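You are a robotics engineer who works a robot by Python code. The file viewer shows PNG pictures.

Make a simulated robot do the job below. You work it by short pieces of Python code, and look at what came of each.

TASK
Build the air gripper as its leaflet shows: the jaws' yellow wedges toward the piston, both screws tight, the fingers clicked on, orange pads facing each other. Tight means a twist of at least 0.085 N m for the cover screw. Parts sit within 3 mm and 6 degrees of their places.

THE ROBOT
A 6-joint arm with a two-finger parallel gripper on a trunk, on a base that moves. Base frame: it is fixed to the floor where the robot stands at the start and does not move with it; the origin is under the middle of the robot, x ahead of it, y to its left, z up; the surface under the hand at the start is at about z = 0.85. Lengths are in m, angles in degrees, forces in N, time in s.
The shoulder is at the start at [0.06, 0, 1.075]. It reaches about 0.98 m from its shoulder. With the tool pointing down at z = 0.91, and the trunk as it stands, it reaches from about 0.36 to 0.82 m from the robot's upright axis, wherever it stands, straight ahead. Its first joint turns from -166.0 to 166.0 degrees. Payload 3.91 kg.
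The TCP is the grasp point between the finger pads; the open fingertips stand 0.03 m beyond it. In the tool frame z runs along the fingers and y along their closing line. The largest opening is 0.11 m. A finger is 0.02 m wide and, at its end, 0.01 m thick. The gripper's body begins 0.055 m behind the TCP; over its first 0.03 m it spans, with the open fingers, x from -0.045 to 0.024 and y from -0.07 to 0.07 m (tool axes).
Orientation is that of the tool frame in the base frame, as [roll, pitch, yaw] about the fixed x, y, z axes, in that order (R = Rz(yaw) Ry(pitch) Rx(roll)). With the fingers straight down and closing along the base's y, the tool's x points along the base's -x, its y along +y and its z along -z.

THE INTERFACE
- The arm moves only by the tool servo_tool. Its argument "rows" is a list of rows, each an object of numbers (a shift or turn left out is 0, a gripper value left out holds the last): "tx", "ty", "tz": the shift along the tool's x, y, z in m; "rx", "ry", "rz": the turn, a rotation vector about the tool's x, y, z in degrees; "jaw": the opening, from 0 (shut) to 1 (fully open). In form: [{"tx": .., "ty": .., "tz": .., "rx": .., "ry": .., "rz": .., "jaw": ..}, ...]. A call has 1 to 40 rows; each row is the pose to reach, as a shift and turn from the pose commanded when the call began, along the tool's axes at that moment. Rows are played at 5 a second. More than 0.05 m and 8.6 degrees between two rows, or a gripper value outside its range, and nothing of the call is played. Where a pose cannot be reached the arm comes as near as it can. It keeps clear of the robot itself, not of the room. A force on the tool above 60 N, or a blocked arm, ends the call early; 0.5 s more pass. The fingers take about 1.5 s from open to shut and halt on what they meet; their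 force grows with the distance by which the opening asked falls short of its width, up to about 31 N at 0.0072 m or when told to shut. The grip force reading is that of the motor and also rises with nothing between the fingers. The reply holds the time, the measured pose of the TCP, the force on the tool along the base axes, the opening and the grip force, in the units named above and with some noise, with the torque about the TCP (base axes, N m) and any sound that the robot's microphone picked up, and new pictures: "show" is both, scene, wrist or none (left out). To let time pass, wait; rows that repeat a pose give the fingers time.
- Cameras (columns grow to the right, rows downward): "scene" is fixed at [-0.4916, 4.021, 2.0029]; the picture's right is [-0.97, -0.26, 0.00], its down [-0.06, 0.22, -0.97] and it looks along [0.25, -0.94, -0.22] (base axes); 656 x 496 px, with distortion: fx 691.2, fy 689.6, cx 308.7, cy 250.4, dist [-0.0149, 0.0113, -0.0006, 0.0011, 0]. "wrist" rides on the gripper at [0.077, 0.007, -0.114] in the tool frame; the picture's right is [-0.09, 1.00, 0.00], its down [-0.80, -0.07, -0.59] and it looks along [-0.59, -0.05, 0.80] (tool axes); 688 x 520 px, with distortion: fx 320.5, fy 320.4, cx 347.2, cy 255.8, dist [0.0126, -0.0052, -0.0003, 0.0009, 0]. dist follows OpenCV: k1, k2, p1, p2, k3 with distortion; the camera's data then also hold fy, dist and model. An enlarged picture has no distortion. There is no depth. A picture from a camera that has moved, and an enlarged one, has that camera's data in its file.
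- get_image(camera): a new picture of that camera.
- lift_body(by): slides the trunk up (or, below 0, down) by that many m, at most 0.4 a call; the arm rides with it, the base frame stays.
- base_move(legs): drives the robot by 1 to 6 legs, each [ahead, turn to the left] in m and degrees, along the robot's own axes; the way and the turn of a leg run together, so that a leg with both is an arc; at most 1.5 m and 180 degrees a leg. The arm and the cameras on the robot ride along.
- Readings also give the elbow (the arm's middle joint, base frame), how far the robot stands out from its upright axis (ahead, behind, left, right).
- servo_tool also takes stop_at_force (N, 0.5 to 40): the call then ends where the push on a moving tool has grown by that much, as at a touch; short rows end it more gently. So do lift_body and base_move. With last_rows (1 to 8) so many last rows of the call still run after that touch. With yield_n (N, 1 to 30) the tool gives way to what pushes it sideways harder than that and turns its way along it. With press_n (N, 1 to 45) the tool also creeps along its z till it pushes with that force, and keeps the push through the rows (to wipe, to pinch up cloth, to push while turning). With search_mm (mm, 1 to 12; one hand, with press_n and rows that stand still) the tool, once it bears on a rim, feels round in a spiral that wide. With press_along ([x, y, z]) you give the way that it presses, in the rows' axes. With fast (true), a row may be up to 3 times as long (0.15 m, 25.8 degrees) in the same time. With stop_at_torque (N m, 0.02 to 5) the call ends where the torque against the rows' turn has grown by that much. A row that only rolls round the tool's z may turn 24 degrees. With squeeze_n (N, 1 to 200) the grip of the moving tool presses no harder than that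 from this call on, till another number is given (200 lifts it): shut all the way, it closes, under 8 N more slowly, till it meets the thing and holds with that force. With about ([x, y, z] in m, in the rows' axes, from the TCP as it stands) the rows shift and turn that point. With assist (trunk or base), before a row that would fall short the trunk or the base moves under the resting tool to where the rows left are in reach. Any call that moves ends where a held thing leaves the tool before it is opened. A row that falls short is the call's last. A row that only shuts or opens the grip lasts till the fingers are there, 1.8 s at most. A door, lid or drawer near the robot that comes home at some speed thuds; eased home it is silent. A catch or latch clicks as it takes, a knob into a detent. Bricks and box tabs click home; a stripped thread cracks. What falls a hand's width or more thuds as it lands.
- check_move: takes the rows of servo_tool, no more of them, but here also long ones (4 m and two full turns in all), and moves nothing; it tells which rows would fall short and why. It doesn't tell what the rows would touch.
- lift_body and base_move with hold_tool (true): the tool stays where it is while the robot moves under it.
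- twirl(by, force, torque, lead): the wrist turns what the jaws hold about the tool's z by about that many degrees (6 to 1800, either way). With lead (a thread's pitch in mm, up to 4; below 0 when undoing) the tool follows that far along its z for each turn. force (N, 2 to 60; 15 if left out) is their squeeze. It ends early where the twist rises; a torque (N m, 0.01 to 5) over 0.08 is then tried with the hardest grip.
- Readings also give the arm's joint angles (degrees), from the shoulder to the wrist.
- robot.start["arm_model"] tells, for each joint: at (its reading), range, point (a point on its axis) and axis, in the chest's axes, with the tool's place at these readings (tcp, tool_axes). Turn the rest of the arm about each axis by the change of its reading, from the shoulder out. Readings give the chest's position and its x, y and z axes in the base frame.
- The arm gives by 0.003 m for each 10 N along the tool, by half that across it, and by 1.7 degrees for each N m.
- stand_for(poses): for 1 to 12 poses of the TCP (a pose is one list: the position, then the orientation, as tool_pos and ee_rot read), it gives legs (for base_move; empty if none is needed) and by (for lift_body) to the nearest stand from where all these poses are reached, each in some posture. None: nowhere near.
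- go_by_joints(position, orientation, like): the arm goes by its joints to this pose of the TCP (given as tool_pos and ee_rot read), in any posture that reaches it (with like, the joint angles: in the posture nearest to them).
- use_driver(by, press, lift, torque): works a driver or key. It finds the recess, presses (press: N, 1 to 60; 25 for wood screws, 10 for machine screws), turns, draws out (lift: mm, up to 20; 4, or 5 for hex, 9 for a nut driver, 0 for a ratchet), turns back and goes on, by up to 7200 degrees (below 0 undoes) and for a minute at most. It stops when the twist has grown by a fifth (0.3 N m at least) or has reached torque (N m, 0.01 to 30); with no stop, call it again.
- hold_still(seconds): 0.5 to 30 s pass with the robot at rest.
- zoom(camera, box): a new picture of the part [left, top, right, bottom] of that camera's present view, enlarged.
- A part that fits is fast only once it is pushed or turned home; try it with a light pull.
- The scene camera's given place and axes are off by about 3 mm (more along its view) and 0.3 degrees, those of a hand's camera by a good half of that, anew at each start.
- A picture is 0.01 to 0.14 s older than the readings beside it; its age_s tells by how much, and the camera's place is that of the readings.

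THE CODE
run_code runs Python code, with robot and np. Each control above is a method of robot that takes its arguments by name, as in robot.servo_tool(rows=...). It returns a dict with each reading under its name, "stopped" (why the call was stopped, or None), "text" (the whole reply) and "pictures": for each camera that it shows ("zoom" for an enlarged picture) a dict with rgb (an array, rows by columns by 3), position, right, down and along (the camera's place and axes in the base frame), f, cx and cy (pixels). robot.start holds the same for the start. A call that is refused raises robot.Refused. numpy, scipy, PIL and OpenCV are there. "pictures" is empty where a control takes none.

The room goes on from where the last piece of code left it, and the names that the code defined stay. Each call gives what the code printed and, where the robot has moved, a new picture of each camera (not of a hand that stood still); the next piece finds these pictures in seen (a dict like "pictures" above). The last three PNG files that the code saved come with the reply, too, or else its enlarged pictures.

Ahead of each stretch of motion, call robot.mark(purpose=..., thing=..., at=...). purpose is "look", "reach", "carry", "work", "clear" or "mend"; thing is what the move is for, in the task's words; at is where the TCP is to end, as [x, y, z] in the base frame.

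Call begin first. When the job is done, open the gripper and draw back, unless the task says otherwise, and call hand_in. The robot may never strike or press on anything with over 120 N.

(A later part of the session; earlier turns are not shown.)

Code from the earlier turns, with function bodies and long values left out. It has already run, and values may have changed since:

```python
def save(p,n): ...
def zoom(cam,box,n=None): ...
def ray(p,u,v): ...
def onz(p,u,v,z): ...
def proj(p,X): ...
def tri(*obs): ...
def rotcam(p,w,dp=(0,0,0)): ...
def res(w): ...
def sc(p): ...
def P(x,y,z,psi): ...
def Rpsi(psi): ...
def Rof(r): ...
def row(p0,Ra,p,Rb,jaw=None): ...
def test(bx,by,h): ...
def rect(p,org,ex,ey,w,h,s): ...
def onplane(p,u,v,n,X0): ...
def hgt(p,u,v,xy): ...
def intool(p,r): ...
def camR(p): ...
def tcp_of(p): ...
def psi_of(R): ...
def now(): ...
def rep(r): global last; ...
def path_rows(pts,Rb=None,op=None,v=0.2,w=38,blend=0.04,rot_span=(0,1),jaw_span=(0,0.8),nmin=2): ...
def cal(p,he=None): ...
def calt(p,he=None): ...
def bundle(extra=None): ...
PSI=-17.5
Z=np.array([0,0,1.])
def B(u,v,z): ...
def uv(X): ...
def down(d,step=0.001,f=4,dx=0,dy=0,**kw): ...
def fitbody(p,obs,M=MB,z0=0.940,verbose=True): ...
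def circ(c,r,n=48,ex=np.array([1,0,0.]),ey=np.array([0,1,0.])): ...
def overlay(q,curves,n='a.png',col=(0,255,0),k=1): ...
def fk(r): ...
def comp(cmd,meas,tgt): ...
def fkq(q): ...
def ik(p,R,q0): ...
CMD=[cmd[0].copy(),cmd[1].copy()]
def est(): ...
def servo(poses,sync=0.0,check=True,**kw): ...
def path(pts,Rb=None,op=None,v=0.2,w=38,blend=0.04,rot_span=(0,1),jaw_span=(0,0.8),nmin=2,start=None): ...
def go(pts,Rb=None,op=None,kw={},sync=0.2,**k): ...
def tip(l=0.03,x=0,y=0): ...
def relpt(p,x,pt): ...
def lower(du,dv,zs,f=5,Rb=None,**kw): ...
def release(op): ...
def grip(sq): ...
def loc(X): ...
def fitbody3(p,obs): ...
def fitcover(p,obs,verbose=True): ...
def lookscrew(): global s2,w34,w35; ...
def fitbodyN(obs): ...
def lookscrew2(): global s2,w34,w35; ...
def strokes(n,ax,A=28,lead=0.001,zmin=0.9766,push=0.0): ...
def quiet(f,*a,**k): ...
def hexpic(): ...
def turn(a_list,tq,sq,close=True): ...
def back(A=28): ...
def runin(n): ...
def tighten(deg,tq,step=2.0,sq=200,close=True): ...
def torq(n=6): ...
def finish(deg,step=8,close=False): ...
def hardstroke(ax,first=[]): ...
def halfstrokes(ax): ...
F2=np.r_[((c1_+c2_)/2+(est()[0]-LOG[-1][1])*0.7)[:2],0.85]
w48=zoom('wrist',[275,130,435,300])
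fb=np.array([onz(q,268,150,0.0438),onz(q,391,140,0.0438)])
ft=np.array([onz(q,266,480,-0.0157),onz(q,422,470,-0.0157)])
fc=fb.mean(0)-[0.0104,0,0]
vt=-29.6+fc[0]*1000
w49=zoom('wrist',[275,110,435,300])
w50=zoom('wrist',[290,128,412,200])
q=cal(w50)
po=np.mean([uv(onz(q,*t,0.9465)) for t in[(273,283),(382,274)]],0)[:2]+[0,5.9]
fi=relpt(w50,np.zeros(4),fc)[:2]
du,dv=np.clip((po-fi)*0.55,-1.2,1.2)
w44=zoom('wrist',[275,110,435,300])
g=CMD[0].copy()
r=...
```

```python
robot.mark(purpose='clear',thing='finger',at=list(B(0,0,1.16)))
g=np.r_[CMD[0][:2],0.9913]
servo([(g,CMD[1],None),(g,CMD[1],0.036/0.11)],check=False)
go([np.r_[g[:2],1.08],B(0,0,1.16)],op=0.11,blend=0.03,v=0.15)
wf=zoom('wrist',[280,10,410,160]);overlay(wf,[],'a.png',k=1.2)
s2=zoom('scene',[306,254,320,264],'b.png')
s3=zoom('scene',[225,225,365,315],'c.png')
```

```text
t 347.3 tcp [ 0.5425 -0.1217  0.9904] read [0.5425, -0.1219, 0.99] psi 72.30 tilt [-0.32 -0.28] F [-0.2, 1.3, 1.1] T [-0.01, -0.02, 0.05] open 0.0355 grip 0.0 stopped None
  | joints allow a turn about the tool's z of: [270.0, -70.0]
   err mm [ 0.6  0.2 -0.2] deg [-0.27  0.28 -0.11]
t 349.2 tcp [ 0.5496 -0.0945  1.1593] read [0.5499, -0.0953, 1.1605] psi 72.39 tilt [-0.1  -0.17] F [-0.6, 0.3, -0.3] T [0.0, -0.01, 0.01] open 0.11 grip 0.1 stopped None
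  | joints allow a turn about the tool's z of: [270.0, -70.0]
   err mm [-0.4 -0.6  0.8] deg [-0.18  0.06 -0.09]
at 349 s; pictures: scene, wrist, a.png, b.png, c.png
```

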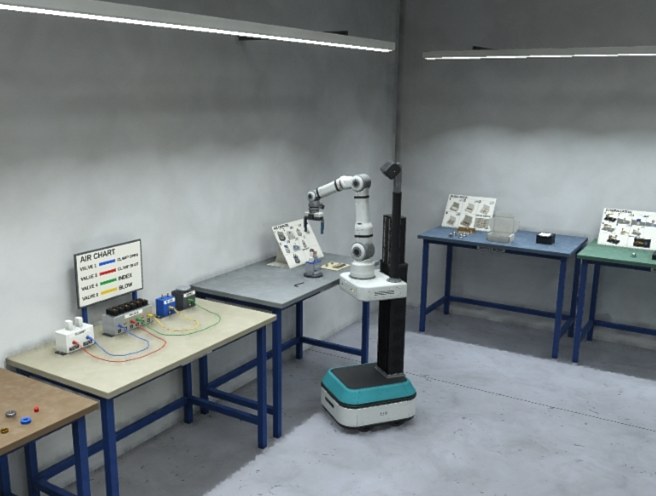

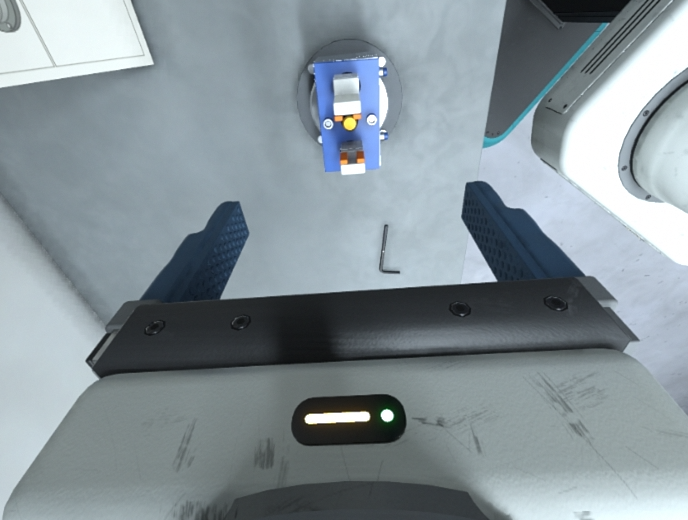

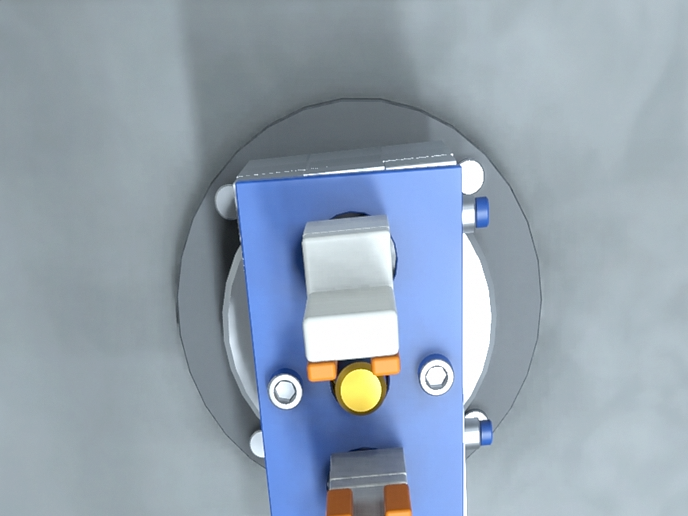

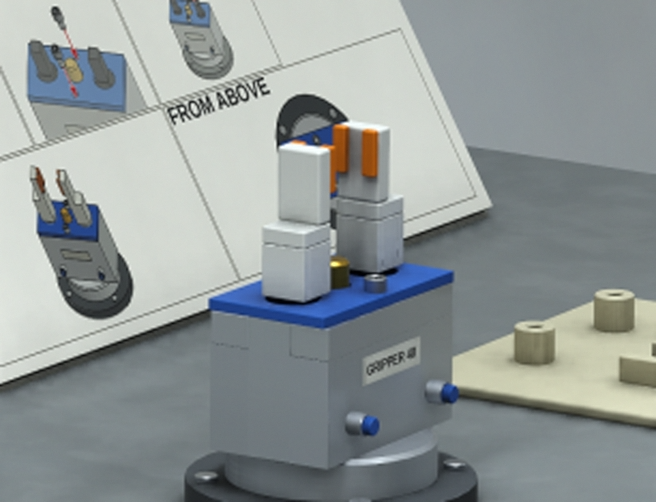

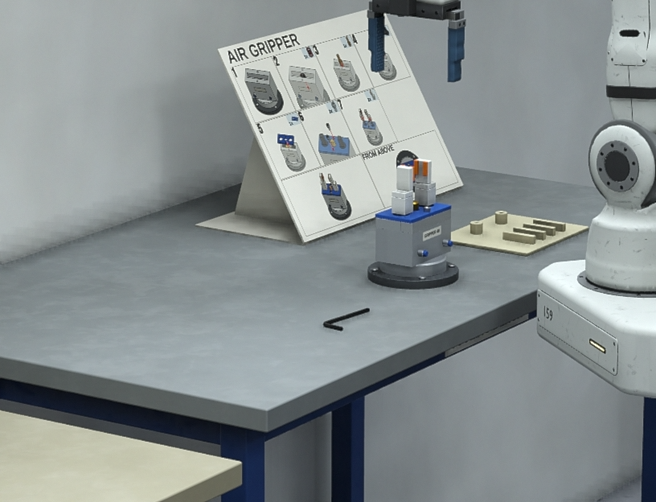

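```python
q=cal(wf)
sB,sF=uv(onz(q,285.5,391.5,0.950)),uv(onz(q,436.5,377.5,0.950));o=(sB+sF)[:2]/2;print('screws',sB,sF)
print('piston',uv(onz(q,360.5,391,0.9556))[:2]-o)
a,b=uv(onz(q,236,182,0.944))[:2]-o,uv(onz(q,462,167,0.944))[:2]-o;print('cover end corners',a,b,'yaw',np.degrees(np.arctan2(a[1]-b[1],a[0]-b[0])))
print('finger 2 inner face',uv(onz(q,353,358.5,1.006))[:2]-o,'finger 1 foot inner edge',uv(onz(q,367,451,0.947))[:2]-o)
zoom('wrist',[290,45,410,190],'a.png')
```

```text
screws [20.2582  1.2038  0.95  ] [-21.5998   1.261    0.95  ]
piston [0.1365 0.3071]
cover end corners [ 27.6635 -50.3148] [-29.9012 -48.4669] yaw -1.838635917927867
finger 2 inner face [  0.5759 -19.2752] finger 1 foot inner edge [-0.2314 19.041 ]
at 349 s; pictures: a.png
```

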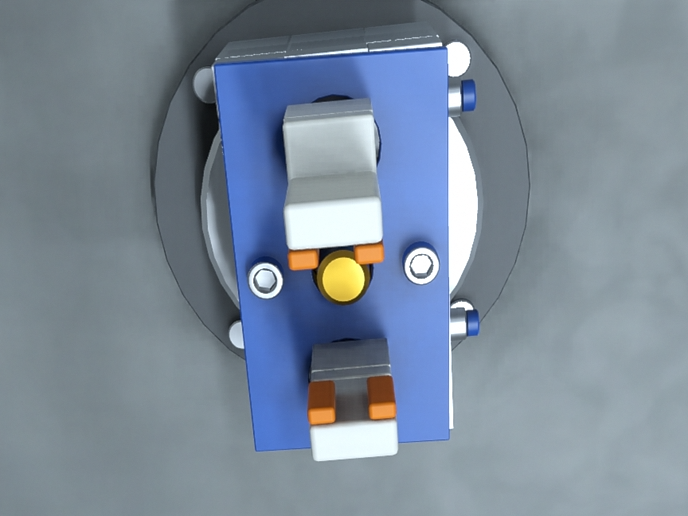

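Request:
hand_in()

```text
Handed in.
```

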